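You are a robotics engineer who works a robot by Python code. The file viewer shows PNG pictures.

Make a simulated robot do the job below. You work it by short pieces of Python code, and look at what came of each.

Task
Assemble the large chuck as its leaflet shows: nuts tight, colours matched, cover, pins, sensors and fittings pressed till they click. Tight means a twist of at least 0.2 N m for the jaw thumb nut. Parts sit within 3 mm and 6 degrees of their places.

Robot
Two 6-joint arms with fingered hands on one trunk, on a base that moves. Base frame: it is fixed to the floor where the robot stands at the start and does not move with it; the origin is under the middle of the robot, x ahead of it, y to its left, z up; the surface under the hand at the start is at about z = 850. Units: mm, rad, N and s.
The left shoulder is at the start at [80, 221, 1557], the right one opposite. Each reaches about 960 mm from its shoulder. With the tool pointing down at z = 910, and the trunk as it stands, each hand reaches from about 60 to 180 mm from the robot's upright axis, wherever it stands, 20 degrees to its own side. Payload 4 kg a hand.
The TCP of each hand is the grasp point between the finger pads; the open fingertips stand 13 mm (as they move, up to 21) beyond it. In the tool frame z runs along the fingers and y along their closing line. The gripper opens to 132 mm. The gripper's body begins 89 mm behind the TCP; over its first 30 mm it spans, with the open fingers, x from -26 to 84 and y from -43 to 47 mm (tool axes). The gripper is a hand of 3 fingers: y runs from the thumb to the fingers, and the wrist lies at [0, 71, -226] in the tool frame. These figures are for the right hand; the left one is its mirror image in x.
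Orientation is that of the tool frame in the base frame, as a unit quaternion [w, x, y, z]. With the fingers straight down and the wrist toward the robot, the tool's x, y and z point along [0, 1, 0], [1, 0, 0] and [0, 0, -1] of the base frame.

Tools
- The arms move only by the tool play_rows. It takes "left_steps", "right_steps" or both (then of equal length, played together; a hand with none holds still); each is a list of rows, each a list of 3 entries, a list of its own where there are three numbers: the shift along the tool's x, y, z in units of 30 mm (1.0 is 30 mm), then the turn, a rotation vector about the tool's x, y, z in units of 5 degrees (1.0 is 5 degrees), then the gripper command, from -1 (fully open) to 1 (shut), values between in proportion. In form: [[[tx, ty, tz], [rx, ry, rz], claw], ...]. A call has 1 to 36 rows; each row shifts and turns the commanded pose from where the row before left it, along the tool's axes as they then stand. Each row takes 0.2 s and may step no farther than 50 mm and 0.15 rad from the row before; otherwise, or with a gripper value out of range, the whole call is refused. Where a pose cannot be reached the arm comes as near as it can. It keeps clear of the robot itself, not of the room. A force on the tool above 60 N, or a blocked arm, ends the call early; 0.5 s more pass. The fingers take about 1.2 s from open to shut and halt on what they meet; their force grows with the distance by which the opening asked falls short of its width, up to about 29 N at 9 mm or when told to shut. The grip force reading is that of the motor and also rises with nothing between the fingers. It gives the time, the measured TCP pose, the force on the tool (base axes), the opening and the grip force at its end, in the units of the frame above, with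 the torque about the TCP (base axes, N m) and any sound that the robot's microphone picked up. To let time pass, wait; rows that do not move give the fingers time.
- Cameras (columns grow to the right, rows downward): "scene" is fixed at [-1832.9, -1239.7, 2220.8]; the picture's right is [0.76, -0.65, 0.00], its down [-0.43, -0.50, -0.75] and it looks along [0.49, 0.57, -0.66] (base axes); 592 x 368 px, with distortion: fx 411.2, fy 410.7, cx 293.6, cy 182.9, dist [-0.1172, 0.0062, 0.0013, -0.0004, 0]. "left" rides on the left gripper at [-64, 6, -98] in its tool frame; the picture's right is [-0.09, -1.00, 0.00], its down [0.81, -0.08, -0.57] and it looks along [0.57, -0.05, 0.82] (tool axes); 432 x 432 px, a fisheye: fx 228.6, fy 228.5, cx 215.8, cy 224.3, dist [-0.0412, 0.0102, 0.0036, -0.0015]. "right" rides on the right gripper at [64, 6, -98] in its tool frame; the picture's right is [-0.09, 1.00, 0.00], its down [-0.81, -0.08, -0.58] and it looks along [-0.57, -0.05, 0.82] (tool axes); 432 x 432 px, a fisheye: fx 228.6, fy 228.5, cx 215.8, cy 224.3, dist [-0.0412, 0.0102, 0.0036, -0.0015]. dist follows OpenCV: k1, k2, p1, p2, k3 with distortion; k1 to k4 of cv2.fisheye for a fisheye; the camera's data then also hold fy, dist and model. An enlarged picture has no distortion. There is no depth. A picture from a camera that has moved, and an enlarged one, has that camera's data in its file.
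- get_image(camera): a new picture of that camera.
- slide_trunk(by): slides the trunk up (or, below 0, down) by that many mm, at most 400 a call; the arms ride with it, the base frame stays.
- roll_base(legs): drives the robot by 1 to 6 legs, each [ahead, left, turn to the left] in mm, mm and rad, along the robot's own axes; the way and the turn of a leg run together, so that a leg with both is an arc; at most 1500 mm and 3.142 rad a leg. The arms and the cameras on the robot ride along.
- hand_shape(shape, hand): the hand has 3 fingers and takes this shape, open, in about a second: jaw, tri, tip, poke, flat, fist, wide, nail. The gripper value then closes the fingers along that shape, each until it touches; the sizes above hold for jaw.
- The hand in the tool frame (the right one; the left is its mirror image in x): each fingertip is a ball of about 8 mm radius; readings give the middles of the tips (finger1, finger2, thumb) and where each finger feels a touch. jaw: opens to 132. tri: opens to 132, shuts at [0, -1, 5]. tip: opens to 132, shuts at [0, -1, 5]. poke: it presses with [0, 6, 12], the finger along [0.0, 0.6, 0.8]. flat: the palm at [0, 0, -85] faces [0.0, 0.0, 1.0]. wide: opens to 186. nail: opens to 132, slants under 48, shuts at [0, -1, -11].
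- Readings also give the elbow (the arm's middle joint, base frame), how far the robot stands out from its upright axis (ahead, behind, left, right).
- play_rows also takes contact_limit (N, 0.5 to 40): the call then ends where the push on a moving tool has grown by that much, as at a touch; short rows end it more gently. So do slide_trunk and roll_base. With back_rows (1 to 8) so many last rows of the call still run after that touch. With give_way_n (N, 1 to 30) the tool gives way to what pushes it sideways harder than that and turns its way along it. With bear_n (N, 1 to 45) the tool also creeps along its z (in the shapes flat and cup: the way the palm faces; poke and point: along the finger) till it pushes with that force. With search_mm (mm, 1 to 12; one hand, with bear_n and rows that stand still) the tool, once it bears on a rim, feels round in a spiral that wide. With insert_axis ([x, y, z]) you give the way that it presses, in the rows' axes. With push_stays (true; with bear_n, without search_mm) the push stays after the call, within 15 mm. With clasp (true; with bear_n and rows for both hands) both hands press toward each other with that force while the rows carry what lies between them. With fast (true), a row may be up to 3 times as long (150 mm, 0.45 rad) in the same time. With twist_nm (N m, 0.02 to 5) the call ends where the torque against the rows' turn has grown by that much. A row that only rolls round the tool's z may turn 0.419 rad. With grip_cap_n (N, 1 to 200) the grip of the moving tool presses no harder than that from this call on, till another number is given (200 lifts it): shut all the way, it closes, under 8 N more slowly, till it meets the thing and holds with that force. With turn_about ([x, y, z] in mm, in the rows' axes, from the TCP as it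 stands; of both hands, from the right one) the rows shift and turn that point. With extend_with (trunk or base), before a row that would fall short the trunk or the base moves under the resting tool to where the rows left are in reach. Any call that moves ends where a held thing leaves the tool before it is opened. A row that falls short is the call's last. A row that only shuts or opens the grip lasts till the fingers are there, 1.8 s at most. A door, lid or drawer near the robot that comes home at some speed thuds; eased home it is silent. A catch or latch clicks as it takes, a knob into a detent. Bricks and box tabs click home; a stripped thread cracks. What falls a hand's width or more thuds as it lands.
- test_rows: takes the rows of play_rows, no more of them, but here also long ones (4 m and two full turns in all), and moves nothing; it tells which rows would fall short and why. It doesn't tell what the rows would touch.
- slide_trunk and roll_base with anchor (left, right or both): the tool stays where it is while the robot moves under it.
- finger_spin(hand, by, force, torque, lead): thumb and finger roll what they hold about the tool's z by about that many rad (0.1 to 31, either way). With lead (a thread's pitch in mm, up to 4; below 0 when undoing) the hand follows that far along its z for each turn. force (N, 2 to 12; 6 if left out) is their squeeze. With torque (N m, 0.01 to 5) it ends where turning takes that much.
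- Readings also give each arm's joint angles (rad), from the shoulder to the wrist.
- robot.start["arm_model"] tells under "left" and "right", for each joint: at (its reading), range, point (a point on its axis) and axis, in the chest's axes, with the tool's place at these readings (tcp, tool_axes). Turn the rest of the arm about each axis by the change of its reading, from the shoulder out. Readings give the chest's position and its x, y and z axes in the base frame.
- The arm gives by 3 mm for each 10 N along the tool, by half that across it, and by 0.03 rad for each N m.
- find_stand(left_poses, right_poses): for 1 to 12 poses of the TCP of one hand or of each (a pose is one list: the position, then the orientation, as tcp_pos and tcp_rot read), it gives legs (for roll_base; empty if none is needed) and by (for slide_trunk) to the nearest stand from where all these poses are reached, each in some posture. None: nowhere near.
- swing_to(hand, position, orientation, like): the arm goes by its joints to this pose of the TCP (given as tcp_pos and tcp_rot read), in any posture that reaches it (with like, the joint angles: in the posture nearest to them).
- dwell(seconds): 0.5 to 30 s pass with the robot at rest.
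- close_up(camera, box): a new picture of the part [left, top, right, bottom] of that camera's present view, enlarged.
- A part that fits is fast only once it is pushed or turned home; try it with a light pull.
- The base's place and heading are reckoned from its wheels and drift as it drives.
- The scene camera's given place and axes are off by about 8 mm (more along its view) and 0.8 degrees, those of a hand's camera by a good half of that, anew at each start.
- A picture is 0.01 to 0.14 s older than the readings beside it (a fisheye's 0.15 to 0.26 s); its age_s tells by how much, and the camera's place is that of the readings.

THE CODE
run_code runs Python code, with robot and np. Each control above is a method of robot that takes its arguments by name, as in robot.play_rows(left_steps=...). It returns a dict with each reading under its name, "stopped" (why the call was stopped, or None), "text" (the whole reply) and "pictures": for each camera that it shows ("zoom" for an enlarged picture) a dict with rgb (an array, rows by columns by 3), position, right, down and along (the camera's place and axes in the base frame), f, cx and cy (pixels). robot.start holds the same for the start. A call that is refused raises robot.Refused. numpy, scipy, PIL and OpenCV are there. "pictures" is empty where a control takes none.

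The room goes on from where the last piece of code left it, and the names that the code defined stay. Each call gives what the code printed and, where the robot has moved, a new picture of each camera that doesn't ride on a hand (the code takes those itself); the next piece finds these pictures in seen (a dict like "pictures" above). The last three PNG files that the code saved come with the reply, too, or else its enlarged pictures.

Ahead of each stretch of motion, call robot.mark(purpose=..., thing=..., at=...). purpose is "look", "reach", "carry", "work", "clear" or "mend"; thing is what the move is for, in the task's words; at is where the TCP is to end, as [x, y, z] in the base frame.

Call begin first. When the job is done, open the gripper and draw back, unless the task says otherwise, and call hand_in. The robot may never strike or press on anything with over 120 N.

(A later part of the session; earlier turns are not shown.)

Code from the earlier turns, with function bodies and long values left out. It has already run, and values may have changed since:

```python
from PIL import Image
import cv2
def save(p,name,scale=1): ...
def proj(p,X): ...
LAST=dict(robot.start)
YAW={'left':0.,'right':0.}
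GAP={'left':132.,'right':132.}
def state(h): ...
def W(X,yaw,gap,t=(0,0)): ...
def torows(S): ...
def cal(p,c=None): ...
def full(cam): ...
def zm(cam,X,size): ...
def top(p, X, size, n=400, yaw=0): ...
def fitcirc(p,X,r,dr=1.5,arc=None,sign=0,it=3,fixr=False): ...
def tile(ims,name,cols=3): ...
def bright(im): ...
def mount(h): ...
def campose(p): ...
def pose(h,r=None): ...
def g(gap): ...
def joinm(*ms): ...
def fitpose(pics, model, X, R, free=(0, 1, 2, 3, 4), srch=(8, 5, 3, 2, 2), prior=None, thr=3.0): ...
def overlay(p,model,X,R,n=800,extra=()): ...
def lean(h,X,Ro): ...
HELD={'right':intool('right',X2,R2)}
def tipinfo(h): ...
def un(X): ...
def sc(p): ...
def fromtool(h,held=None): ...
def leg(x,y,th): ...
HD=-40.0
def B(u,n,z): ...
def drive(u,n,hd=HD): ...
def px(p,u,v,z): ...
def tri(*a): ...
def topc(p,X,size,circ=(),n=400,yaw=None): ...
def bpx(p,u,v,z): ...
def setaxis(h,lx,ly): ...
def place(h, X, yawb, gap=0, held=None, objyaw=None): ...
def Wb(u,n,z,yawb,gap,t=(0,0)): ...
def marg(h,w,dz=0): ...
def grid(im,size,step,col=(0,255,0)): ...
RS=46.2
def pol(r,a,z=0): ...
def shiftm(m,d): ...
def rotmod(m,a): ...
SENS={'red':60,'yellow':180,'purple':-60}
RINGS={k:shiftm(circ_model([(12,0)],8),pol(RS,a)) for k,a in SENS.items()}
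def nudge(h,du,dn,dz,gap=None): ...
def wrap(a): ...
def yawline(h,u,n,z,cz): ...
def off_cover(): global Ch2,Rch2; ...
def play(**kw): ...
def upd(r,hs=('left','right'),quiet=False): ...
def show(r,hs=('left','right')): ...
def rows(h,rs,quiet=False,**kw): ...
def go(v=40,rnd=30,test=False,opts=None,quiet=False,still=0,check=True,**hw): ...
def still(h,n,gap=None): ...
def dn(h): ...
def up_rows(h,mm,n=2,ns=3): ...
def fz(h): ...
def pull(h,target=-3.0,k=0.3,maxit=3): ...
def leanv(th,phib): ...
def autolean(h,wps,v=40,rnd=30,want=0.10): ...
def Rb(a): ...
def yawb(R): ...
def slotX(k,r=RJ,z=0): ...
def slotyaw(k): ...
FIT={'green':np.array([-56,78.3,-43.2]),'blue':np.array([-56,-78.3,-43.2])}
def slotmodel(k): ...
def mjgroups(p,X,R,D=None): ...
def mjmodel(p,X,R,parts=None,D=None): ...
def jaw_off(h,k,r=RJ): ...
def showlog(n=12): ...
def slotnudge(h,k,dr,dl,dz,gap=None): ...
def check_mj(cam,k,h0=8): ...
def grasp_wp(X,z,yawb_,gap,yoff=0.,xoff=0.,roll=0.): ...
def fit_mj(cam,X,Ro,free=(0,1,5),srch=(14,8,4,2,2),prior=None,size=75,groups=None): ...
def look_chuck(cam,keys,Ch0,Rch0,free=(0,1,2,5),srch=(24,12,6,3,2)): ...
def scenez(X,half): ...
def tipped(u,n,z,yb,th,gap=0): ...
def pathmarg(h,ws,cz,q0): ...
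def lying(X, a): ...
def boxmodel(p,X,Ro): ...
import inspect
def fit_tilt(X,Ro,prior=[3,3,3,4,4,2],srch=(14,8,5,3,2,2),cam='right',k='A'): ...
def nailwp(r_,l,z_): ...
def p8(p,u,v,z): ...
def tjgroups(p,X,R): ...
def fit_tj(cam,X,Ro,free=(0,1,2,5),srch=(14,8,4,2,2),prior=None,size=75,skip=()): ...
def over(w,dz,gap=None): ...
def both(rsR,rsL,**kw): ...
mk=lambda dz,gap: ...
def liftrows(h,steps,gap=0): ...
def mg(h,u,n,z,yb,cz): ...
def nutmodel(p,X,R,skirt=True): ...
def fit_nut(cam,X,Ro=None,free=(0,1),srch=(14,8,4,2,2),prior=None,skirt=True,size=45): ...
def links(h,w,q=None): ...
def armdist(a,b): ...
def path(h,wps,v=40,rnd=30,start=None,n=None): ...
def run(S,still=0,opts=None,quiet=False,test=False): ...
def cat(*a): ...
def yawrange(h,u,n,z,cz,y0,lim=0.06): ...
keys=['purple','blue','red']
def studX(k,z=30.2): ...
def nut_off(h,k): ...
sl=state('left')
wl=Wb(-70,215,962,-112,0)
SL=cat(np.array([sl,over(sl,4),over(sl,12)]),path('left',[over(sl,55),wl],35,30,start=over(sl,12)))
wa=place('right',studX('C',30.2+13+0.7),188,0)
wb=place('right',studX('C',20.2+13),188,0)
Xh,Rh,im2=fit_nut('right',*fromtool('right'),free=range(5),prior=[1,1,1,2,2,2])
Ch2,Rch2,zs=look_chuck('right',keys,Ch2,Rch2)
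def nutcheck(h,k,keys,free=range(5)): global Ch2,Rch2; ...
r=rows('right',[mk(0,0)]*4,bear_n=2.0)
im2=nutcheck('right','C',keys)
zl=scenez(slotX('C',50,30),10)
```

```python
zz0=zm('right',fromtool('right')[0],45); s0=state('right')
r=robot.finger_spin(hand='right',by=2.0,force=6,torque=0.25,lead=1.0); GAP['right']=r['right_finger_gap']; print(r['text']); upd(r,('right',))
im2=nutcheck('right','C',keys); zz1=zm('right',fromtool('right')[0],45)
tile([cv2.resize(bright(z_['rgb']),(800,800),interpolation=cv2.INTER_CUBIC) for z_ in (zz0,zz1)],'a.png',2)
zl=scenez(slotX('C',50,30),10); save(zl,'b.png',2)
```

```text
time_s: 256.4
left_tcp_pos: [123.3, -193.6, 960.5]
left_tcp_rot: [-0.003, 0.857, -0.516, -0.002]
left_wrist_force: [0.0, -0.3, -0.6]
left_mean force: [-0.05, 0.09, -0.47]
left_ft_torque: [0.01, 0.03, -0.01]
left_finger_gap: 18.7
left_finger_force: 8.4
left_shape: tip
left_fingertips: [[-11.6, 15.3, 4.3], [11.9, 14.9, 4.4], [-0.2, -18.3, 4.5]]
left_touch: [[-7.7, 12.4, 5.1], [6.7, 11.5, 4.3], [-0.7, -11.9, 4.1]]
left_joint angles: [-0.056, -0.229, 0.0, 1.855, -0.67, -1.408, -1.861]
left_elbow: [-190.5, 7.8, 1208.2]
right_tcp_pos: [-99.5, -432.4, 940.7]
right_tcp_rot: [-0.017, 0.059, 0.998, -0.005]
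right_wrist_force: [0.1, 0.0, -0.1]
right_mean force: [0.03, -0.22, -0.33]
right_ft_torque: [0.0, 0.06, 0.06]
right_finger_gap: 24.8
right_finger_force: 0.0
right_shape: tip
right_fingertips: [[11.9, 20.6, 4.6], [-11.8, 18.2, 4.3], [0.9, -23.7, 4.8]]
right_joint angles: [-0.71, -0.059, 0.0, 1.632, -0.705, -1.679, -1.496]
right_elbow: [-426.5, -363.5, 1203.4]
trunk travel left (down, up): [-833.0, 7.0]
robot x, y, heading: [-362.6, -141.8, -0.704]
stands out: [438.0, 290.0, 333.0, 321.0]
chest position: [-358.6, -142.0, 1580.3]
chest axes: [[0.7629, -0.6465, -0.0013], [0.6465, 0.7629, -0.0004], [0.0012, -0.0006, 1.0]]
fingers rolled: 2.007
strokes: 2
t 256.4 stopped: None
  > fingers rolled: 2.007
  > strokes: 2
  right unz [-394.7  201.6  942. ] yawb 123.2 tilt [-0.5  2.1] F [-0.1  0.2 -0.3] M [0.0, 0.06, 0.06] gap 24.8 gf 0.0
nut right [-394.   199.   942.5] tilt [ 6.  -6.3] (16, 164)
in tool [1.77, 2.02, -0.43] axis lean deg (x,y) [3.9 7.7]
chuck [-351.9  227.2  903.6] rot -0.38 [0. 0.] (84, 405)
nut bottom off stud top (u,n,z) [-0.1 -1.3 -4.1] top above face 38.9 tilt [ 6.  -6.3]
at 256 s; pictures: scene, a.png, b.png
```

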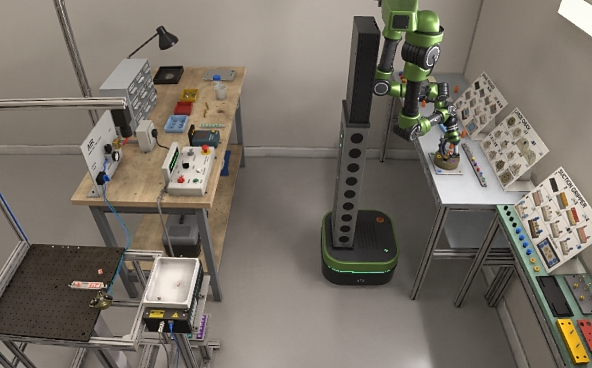

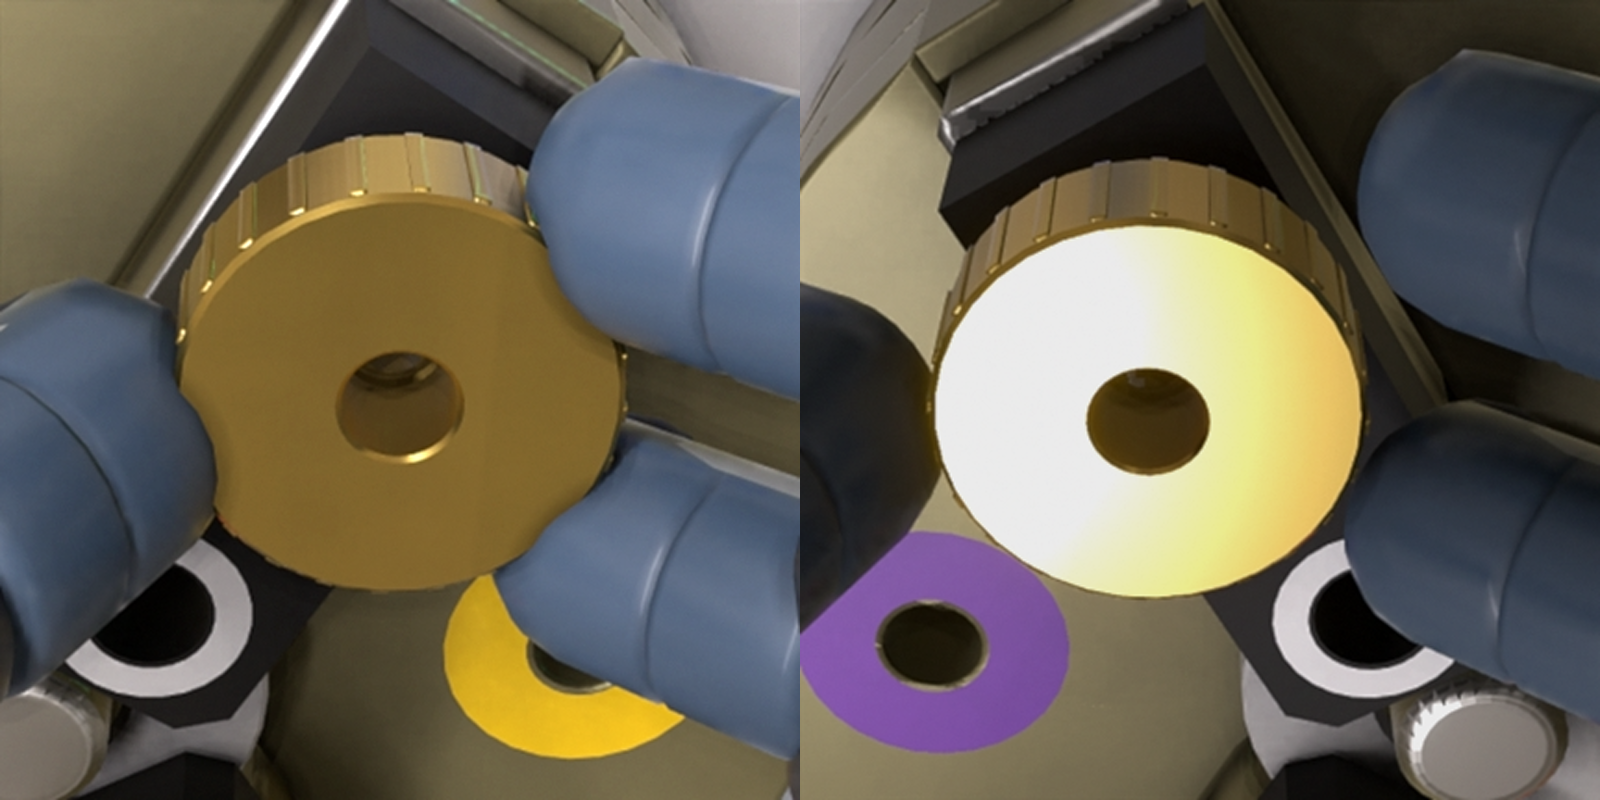

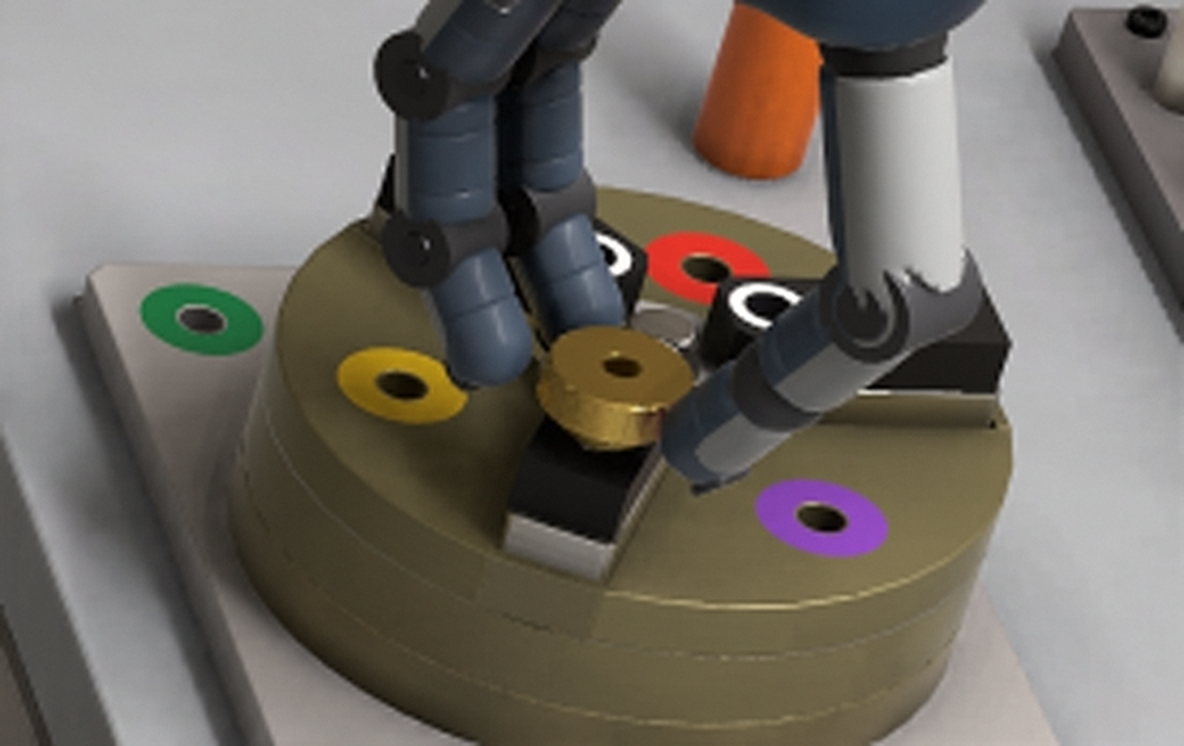

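```python
def nutonstud(h,k,keys,z0=35.5,free=range(5)):
    global Ch2,Rch2
    Ch2,Rch2,zs=look_chuck(h,keys,Ch2,Rch2)
    X,Ro,im=fit_nut(h,studX(k,z0),np.eye(3),free=(0,1),srch=(25,14,8,4,2))
    X,Ro,im=fit_nut(h,X,Ro,free=free,prior=[2,2,2,2,2,2],srch=(6,4,2,2)); HELD[h]=lean(h,X,Ro); nut_off(h,k); return im
im=nutonstud('right','C',['purple','yellow','blue']); Image.fromarray(im).save('a.png'); save(full('right'),'b.png',2)
```

```text
chuck [-351.9  227.1  903.7] rot -0.38 [0. 0.] (61, 405)
nut right [-395.   202.8  939.2] tilt [0. 0.] (124, 164)
nut right [-395.1  202.7  939.5] tilt [-0.1  0.2] (137, 164)
in tool [-0.81, -0.93, 2.49] axis lean deg (x,y) [ 1.9 -0.8]
nut bottom off stud top (u,n,z) [ 0.2  1.  -7.4] top above face 35.8 tilt [-0.1  0.2]
at 256 s; pictures: a.png, b.png
```

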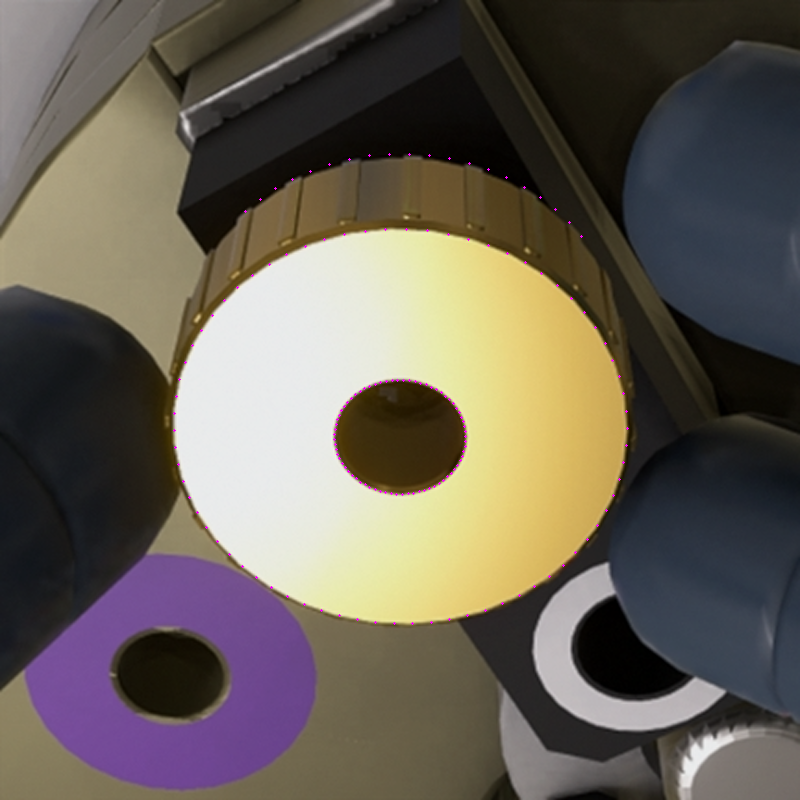

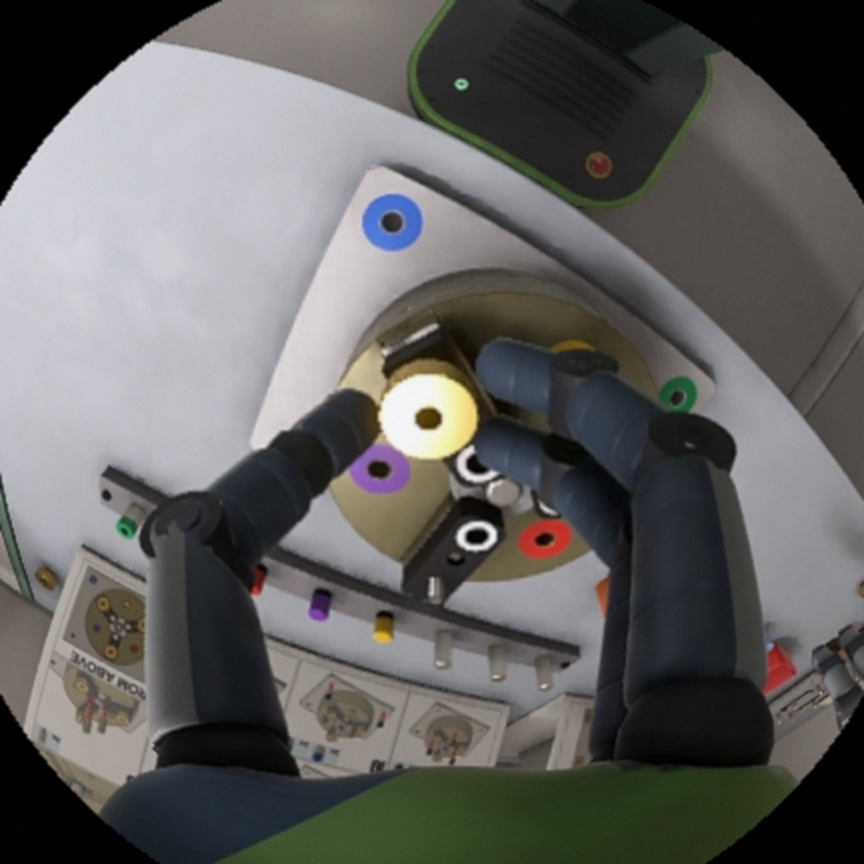

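```python
def windback(h,k,Xn,yb,z,gap=31):
    s=state(h); w=W(np.r_[Xn[:2],Ch2[2]+z],s[3]+7,gap); rs=torows(np.array([s,w]))
    rem=yb+HD-w[3]; n=int(np.ceil(rem/23.9)); rs+=[[[0,0,0],[0,0,-rem/n/5],g(gap)]]*n
    return rs
Xn=fromtool('right')[0]
rs=windback('right','C',Xn,196,36.4)+still('right',2,31)
print(robot.test_rows(right_steps=rs)['text'][:150])
robot.mark(purpose='work',thing='thumb nut',at=np.r_[Xn[:2],Ch2[2]+36.4].tolist())
r=rows('right',rs); YAW['right']=196+HD; YAW['right']=state('right')[3]
im=nutonstud('right','C',['purple','blue','red']); Image.fromarray(im).save('a.png'); print(state('right')[2]-Ch2[2])
```

```text
every row is in reach
right fingertips at the last pose, as now bent (base frame): [[-122.0, -435.0, 933.0], [-110.0, -414.0, 933.0], [-78.0, -442.0, 
t 257.8 stopped: None
  right unz [-395.9  203.4  937.9] yawb 196.1 tilt [-0.1  0.1] F [1.  0.2 0.5] M [-0.01, 0.01, -0.03] gap 30.8 gf 0.0
chuck [-352.6  226.3  901.9] rot 0.34 [0. 0.] (70, 405)
nut right [-395.8  201.2  937.4] tilt [0. 0.] (92, 164)
nut right [-395.7  201.2  937.3] tilt [-0.5 -0.3] (95, 164)
in tool [-0.8, 2.09, 0.64] axis lean deg (x,y) [0.5 0.4]
nut bottom off stud top (u,n,z) [ 0.7 -0.1 -7.8] top above face 35.4 tilt [-0.5 -0.3]
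36.06728834392379
at 258 s; pictures: scene, a.png
```

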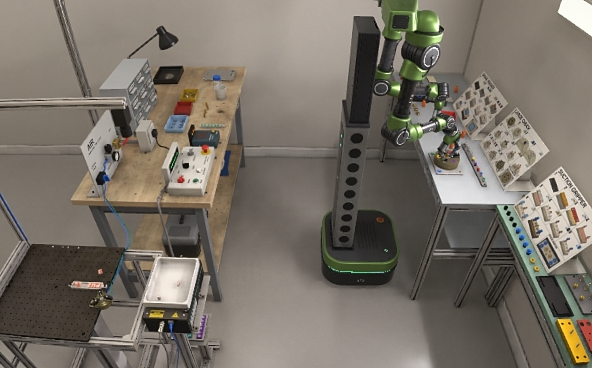

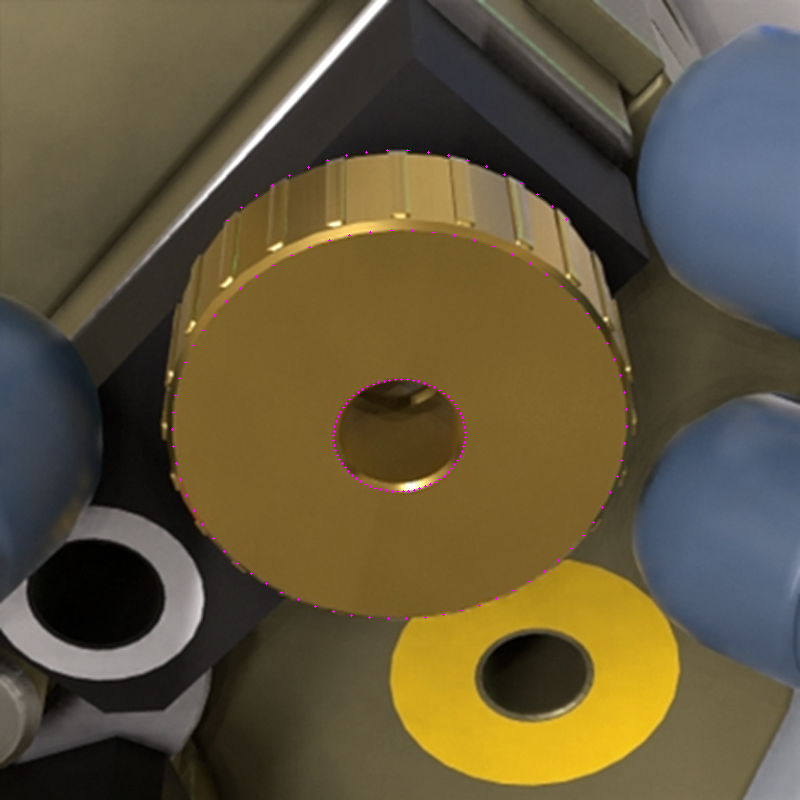

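```python
def roll(deg,step,gap):
    n=int(np.ceil(abs(deg)/step)); return [[[0,0,0],[0,0,deg/n/5],g(gap)]]*n
rs=[mk(0,0),mk(0.5,0)]+roll(96,16,0)+[mk(0,0)]*2
try:
    r=rows('right',rs,grip_cap_n=8,twist_nm=0.12,turn_about=[1.3,0.9,0])
except robot.Refused as e: print('refused',e)
else:
    YAW['right']=100+HD; YAW['right']=state('right')[3]; print(r.get('heard'))
    im=nutonstud('right','C',['purple','blue','green']); Image.fromarray(im).save('a.png'); print(state('right')[2]-Ch2[2])
```

```text
t 260.3 stopped: None
  right unz [-398.7  203.8  938.8] yawb 100.0 tilt [-0.5  0.2] F [-0.2 -2.6  2. ] M [-0.01, -0.03, 0.02] gap 17.0 gf 7.0
     tips [[11.6, 16.8, 6.0], [-12.3, 16.5, 3.9], [0.4, -17.2, 4.6]] touch [[8.4, 12.5, 6.1], [-6.9, 11.8, 4.9], [0.9, -11.8, 3.9]]
None
chuck [-351.3  225.2  904.6] rot 1.00 [0. 0.] (45, 405)
nut right [-396.5  203.4  940.1] tilt [0. 0.] (52, 164)
nut right [-396.4  204.   939. ] tilt [ 0.2 -0. ] (129, 164)
in tool [-0.59, 2.23, -0.21] axis lean deg (x,y) [-0.1 -0.3]
nut bottom off stud top (u,n,z) [-1.2  3.3 -8.7] top above face 34.5 tilt [ 0.2 -0. ]
34.270777519622925
at 260 s; pictures: scene, a.png
```

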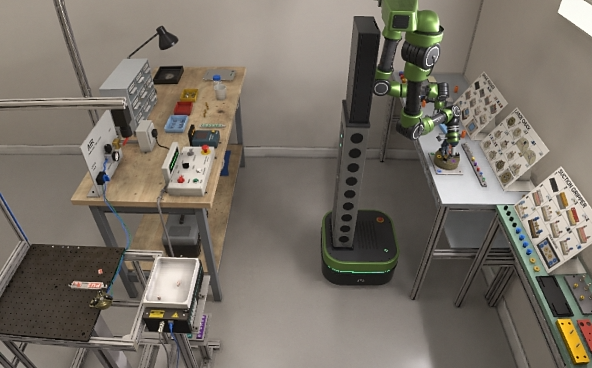

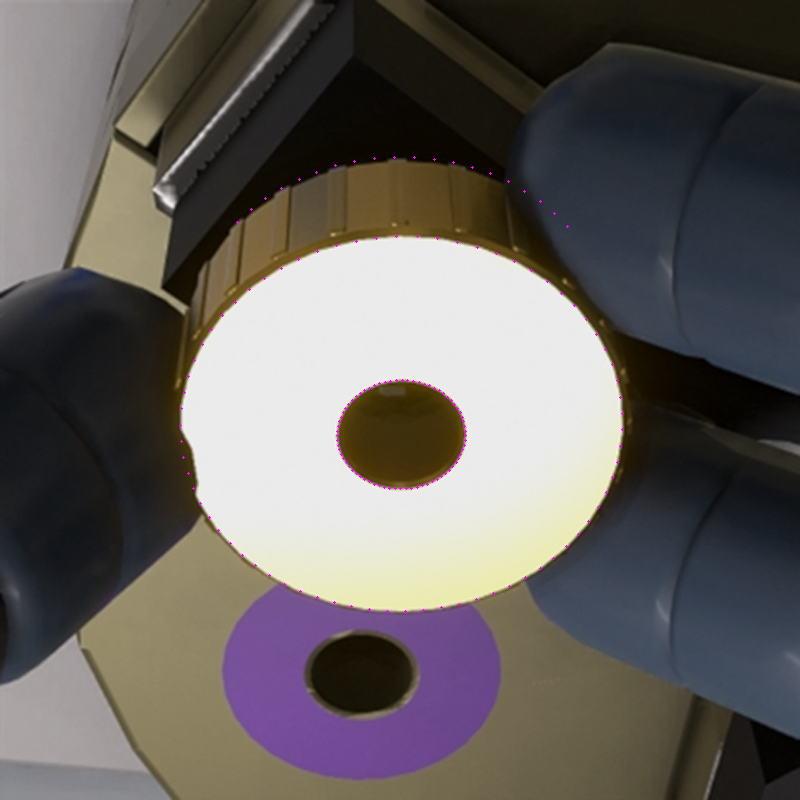

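```python
Rch2=Rb(-0.4); Ch2=B(-352.6,226.6,902.6)
def look2(cam,keys,srch=(24,12,6,3,2),show=None):
    global Ch2
    zs=[zm(cam,Ch2+Rch2@(pol(RS,SENS[k]) if k in SENS else FIT[k]),40) for k in keys]; m=joinm(*[RINGS[k] for k in keys])
    X,R,n_=fitpose(zs,m,Ch2,Rch2,free=(0,1,2),srch=srch,prior=[3,3,2,.3,.3,0.15]); Ch2=X; print('chuck',un(X),n_)
    if show: tile([overlay(z_,m,Ch2,Rch2,400) for z_ in zs],show,len(zs))
def nutonstud(h,k,keys,z0=35.0,show=None):
    look2(h,keys,show=show)
    X,Ro,im=fit_nut(h,studX(k,z0),np.eye(3),free=(0,1),srch=(25,14,8,4,2))
    X,Ro,im=fit_nut(h,X,Ro,free=(0,1,2),prior=[2,2,2,2,2,2],srch=(6,4,2,2)); HELD[h]=lean(h,X,Ro); nut_off(h,k); print('TCP above face %.1f'%(state(h)[2]-Ch2[2])); return im
im=nutonstud('right','C',['purple','blue','green'],show='a.png'); save(full('right'),'c.png',2)
zl=scenez(slotX('C',50,30),10); save(zl,'b.png',2)
```

```text
chuck [-352.6  227.1  904.5] (43, 405)
nut right [-396.4  203.8  939.5] tilt [0. 0.] (105, 164)
nut right [-396.4  204.1  939. ] tilt [0. 0.] (134, 164)
in tool [-0.61, 2.22, -0.17] axis lean deg (x,y) [-0.  -0.5]
nut bottom off stud top (u,n,z) [-0.4  2.4 -8.7] top above face 34.5 tilt [-0.  0.]
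TCP above face 34.3
at 260 s; pictures: a.png, c.png, b.png
```

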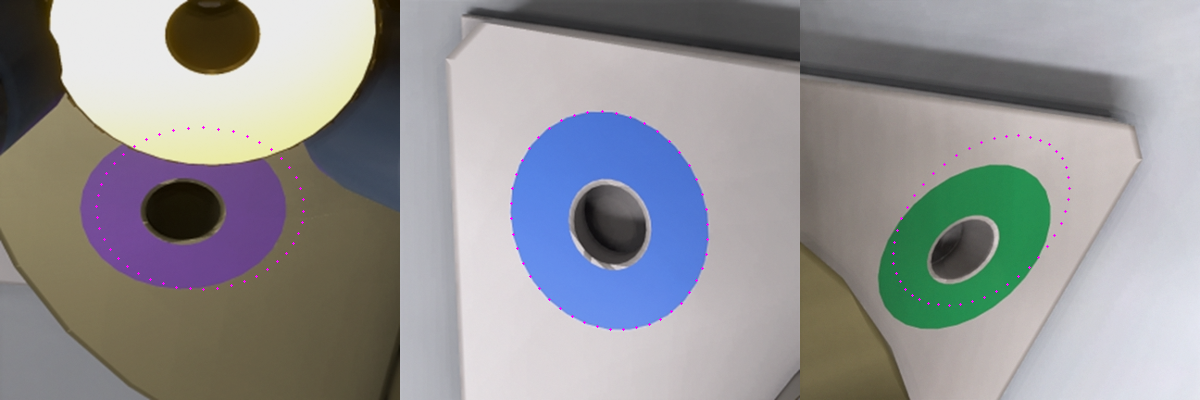

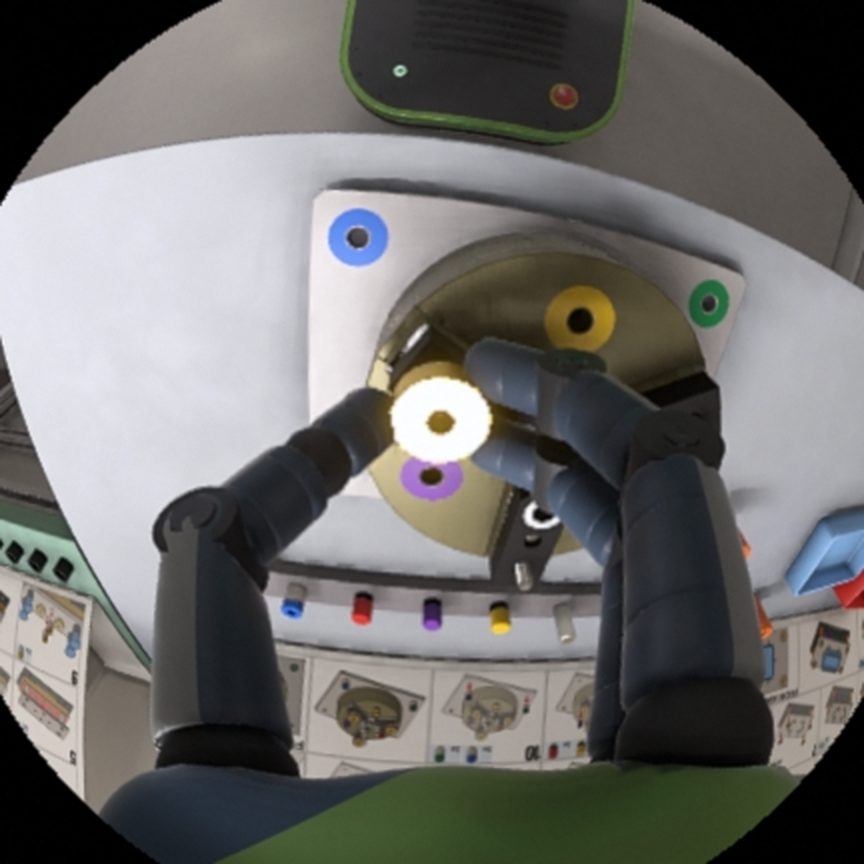

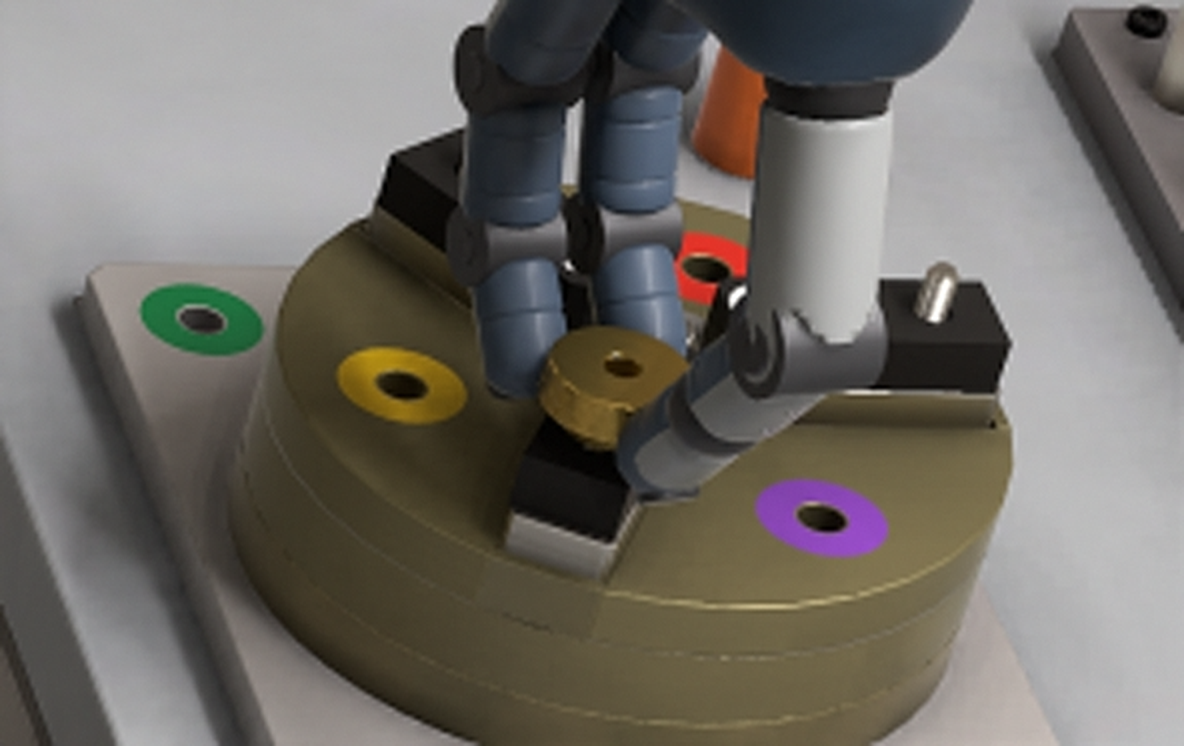

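```python
p=robot.get_image(camera='right')['pictures']['right']; print({k:v for k,v in p.items() if k!='rgb'}); print(LAST['right_joint angles'],LAST['robot x, y, heading'],LAST['chest axes'])
r=robot.dwell(seconds=0.5); upd(r,('right',)); print(LAST['right_joint angles'])
C_,R_,zs=look_chuck('right',['purple','blue','green','yellow'],Ch2,Rch2)
C_,R_,zs=look_chuck('right',['purple','blue','green','yellow'],C_,R_)
C_,R_,zs=look_chuck('left',['red','green'],B(-352.6,226.6,902.6),Rch2)
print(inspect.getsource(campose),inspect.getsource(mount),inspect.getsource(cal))
```

```text
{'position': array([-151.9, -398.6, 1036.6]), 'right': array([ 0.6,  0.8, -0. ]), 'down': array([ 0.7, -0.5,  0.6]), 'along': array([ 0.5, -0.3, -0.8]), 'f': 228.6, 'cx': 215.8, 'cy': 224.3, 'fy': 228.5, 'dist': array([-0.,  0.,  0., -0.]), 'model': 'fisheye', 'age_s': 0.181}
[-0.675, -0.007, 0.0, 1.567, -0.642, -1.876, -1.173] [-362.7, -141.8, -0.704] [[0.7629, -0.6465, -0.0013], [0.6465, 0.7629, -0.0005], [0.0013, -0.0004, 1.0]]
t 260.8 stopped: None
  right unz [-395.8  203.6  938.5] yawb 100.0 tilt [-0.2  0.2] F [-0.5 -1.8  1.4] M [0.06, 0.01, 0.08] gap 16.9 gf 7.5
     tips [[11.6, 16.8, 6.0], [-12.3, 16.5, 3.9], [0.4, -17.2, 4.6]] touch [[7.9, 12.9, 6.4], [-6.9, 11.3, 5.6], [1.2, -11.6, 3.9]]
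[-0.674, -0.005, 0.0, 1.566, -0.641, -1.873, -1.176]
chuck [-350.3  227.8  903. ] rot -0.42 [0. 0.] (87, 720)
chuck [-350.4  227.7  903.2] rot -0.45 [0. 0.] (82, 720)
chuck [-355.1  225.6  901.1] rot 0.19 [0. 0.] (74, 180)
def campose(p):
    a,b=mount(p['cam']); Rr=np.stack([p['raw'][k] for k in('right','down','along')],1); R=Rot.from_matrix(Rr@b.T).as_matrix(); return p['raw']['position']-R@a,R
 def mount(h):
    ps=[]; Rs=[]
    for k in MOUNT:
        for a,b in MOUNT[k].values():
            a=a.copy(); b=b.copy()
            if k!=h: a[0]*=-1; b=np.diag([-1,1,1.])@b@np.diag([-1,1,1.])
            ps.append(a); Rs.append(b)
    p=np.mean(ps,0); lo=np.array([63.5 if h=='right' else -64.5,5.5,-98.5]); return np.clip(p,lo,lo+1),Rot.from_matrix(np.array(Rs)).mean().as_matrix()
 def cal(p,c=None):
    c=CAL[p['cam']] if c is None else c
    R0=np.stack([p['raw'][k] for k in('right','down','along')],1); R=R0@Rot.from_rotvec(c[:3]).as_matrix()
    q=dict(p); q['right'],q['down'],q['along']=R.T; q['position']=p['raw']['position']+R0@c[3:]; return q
at 261 s; pictures: scene, 964_zoom.png, 966_zoom.png, 967_zoom.png
```

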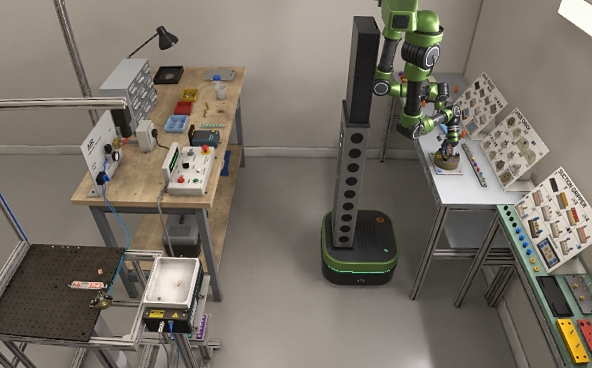

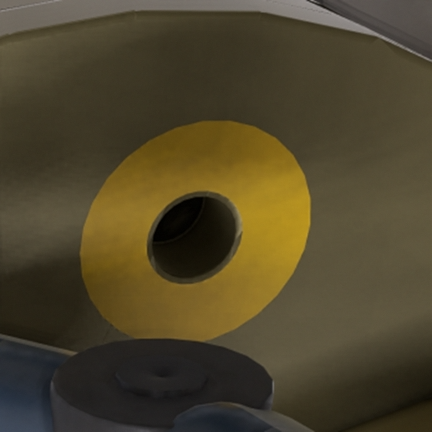

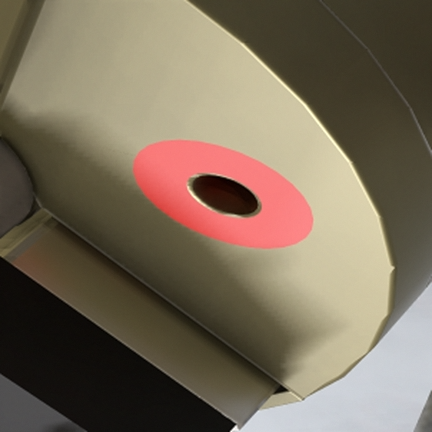

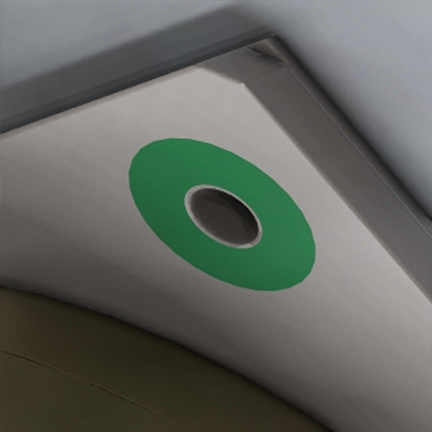

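```python
im=nutonstud('right','C',['purple','blue','green','yellow']); Image.fromarray(im).save('a.png')
```

```text
chuck [-350.3  227.8  903. ] (78, 720)
nut right [-393.5  204.   938. ] tilt [0. 0.] (95, 164)
nut right [-393.6  203.7  938.5] tilt [0. 0.] (128, 164)
in tool [-0.44, 2.18, -0.06] axis lean deg (x,y) [ 0.  -0.3]
nut bottom off stud top (u,n,z) [ 0.1  1.4 -7.7] top above face 35.5 tilt [0. 0.]
TCP above face 35.4
at 261 s; pictures: a.png
```

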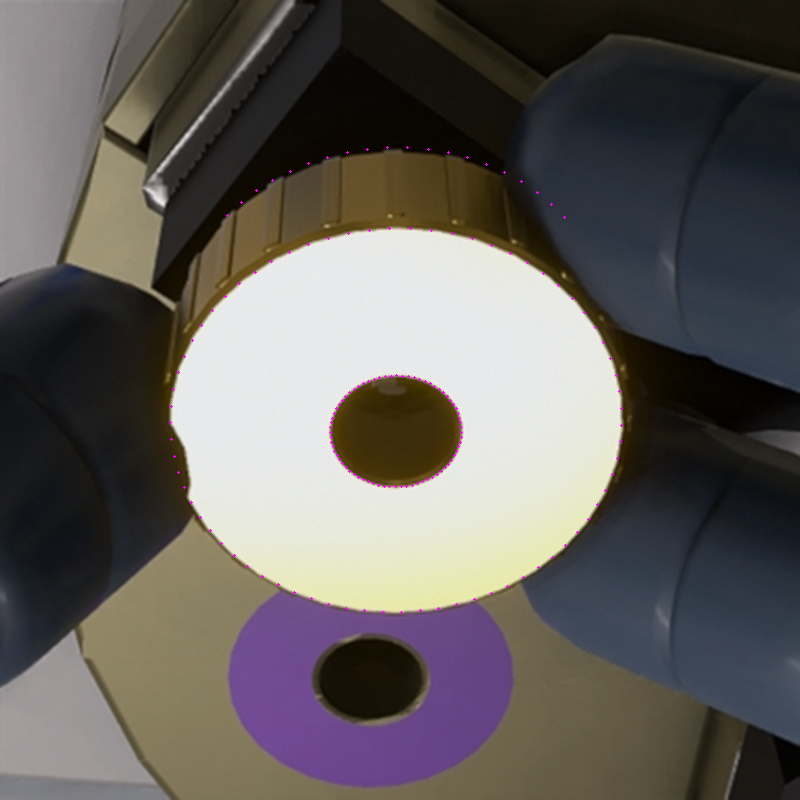

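```python
def strokes(h,n,deg=96,about=(0,1.6,0),first=(0,0,0),tw=0.10,cap=8,push=0.4,gap=31,tail=4):
    R=pose(h)[1]; y0=YAW[h]; rs=[]
    for i in range(n):
        v=(R.T@B(*first) if i==0 else np.zeros(3))+[0,0,-push]
        rs+=[[[0,0,0],[0,0,0],g(gap)],[(v/30).tolist(),[0,0,0],g(gap)]]+roll(-deg,24,gap)+[mk(0,0),mk(push,0)]+roll(deg,16,0)+[mk(0,0)]
    rs+=[mk(0,0)]*(tail-1)
    r=play(**{h+'_steps':rs},grip_cap_n=cap,twist_nm=tw,turn_about=list(about)); GAP[h]=0
    YAW[h]=y0+deg/2; upd(r,(h,)); print(r.get('heard')); return r
r=strokes('right',2,first=(0,-0.8,0.7))
im=nutonstud('right','C',['purple','blue','green','yellow']); Image.fromarray(im).save('a.png')
zl=scenez(slotX('C',50,30),10); save(zl,'b.png',2)
```

```text
t 271.3 stopped: None
  right unz [-397.7  202.   938.9] yawb 100.2 tilt [0.2 0. ] F [-0.2 -0.5 -0.1] M [0.0, 0.02, 0.01] gap 18.6 gf 7.6
     tips [[11.8, 16.0, 5.4], [-12.3, 16.5, 3.9], [-0.6, -18.9, 2.5]] touch [[8.0, 10.6, 4.9], [-8.8, 10.7, 4.9], [-0.4, -11.4, 4.1]]
None
chuck [-352.9  227.9  902.5] (73, 720)
nut right [-395.6  203.8  937.5] tilt [0. 0.] (111, 164)
nut right [-395.6  204.   937.3] tilt [0. 0.] (127, 164)
in tool [-2.33, 1.77, 1.59] axis lean deg (x,y) [0.2 0.2]
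nut bottom off stud top (u,n,z) [ 0.6  1.6 -8.5] top above face 34.7 tilt [-0.  0.]
TCP above face 36.3
at 271 s; pictures: scene, a.png, b.png
```

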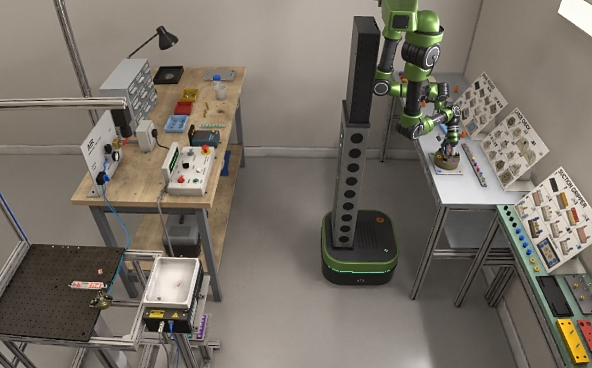

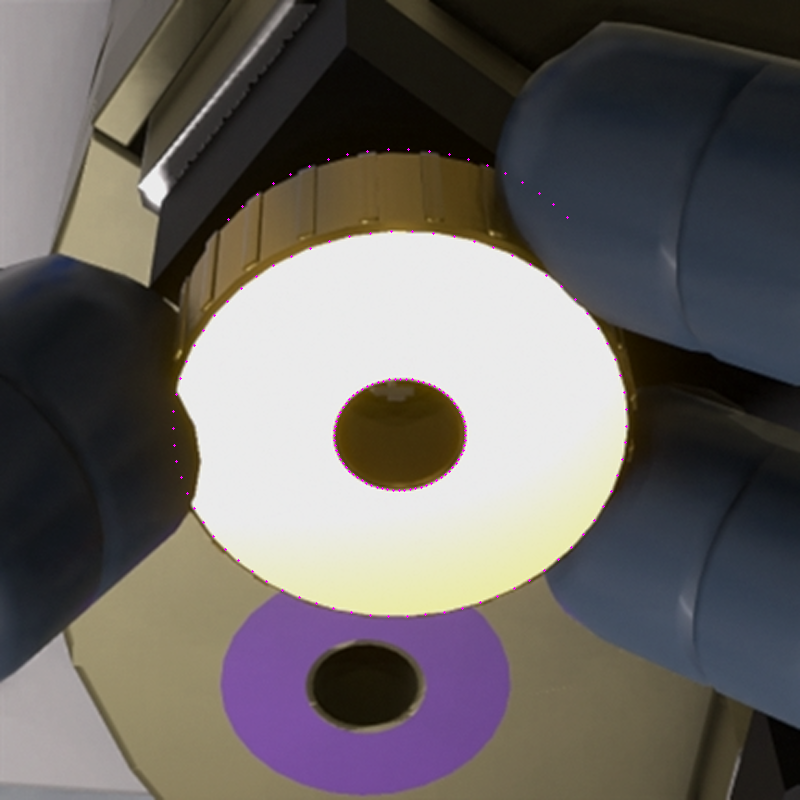

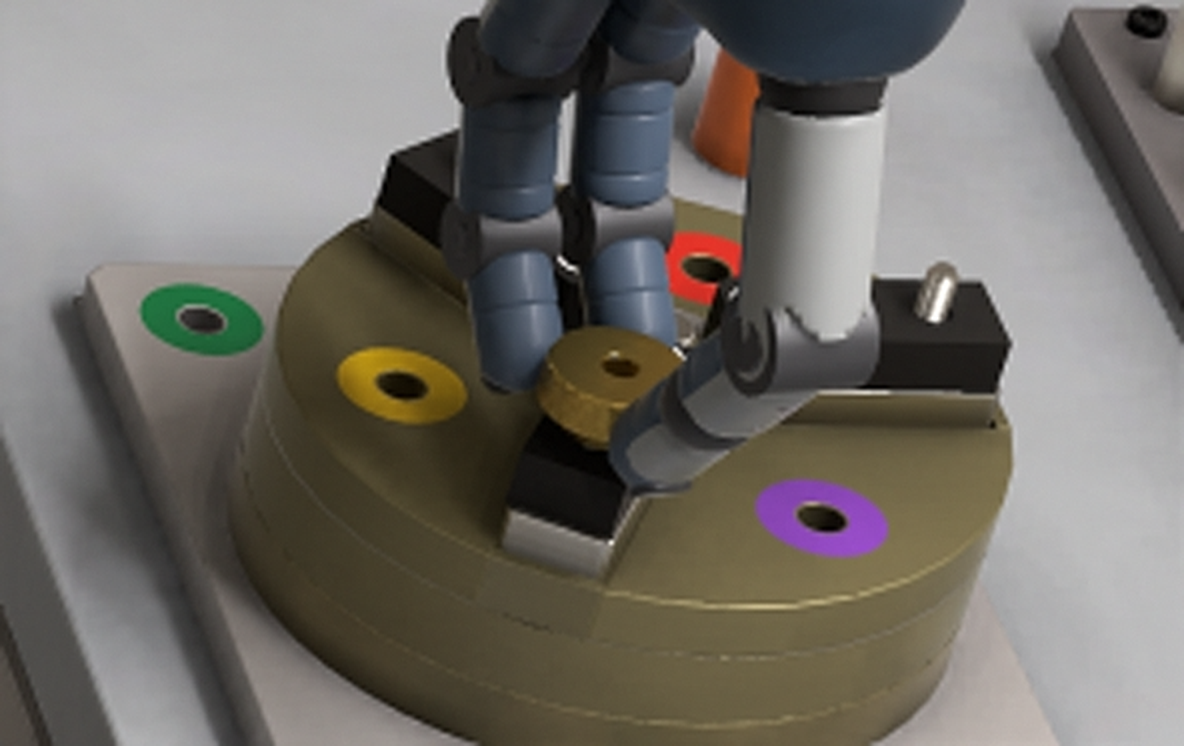

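```python
zz=zm('left',studX('C',26),50); im=cv2.resize((255*(zz['rgb']/255.)**0.7).astype(np.uint8),(800,800),interpolation=cv2.INTER_CUBIC)
zs_=scenez(studX('C',28),7); im2=cv2.resize(zs_['rgb'],(1240,800),interpolation=cv2.INTER_CUBIC)
Image.fromarray(np.hstack([im,im2])).save('a.png'); save(full('left'),'b.png',2); print(zs_['rgb'].shape,zs_['f'])
```

```text
(373, 592, 3) 5772.4
at 271 s; pictures: b.png
```

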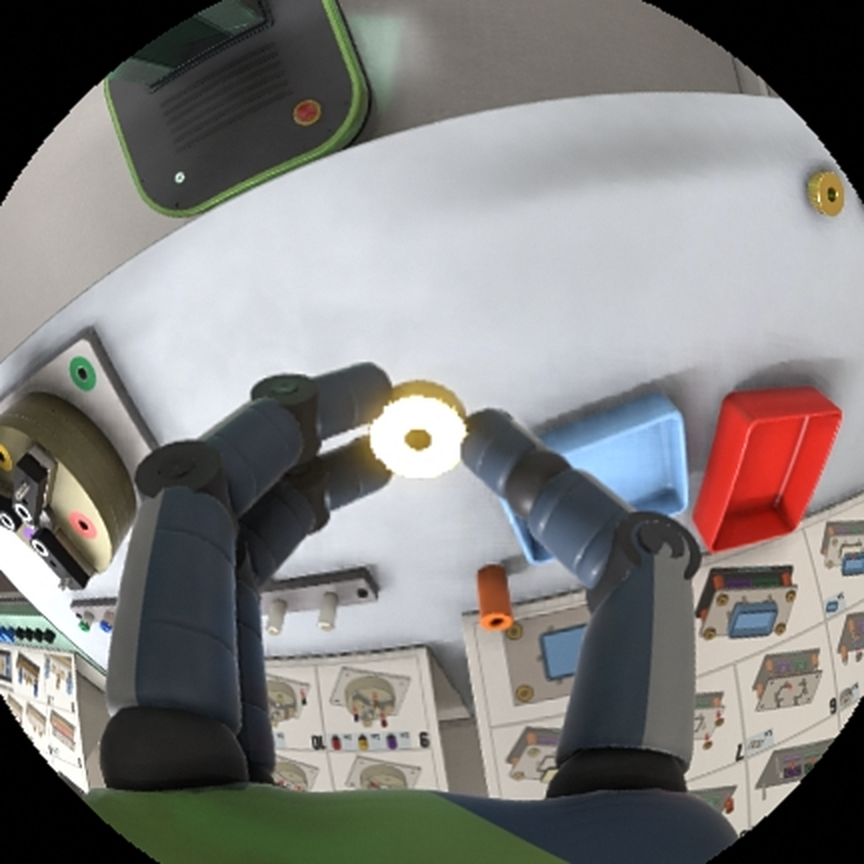

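```python
def holeview(h,n=700):
    X,Ro=fromtool(h); zz=zm(h,X,12); C,rr,e=fitcirc(zz,X,3.73,0.6,fixr=True)
    im=top(zz,C,10,n,yaw=YAW[h]+(90 if h=='right' else -90)).astype(np.float32); c=im[n//4:3*n//4,n//4:3*n//4]; lo,hi=np.percentile(c,1),np.percentile(im[int(n*.15):int(n*.4),int(n*.4):int(n*.6)],99.5)
    im=np.clip((im-lo)/(hi-lo+1)*235,0,255).astype(np.uint8).copy()
    d=C-zz['position']; tn=np.hypot(d[0],d[1])/-d[2]
    for dep in np.arange(1,7.1,1.0):
        y=int(n/2+(2.15-dep*tn)*n/10); cv2.line(im,(int(n*.62),y),(int(n*.7),y),(0,255,0),1); cv2.putText(im,'%d'%dep,(int(n*.71),y+4),0,0.5,(0,255,0),1)
    print('tan',tn); return im
Image.fromarray(holeview('right')).save('a.png')
```

```text
tan 0.6333415762246822
at 271 s; pictures: a.png
```

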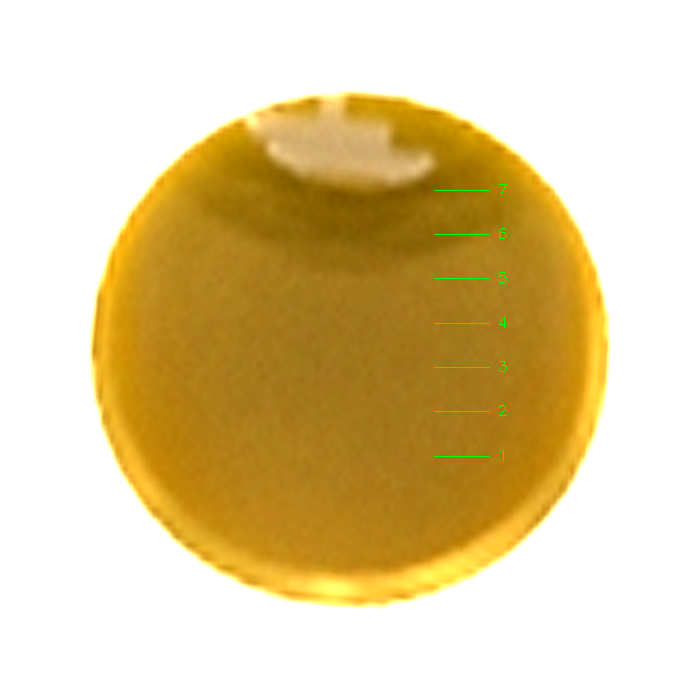

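```python
def sceneC(): 
    return robot.close_up(camera='scene',box=SB)['pictures']['zoom']['rgb']
p=sc(robot.get_image(camera='scene')['pictures']['scene']); u,v=proj(p,slotX('C',50,22))[0]; SB=[int(u-10),int(v-7),int(u+11),int(v+7)]
a0=sceneC(); z0=zm('right',fromtool('right')[0],70)
robot.mark(purpose='work',thing='thumb nut',at=(state('right')[:3]+[0,0,1.5]).tolist())
r=rows('right',up_rows('right',1.5,1,4))
a1=sceneC(); z1=zm('right',fromtool('right')[0],70)
tile([cv2.resize(a,(800,520),interpolation=cv2.INTER_CUBIC) for a in (a0,a1)],'a.png',2)
tile([cv2.resize((255*(z_['rgb']/255.)**0.6).astype(np.uint8),(800,800),interpolation=cv2.INTER_CUBIC) for z_ in (z0,z1)],'b.png',2)
```

```text
t 272.4 stopped: None
  right unz [-398.   202.2  940.7] yawb 100.4 tilt [0.2 0.1] F [ 0.2 -0.1 -0.7] M [0.0, -0.01, 0.03] gap 18.5 gf 8.1
     tips [[11.8, 16.0, 5.4], [-12.0, 17.1, 4.9], [-0.6, -18.9, 2.5]] touch [[7.8, 11.4, 4.7], [-9.1, 11.5, 5.0], [0.0, -11.0, 3.4]]
at 272 s; pictures: scene, a.png, b.png
```

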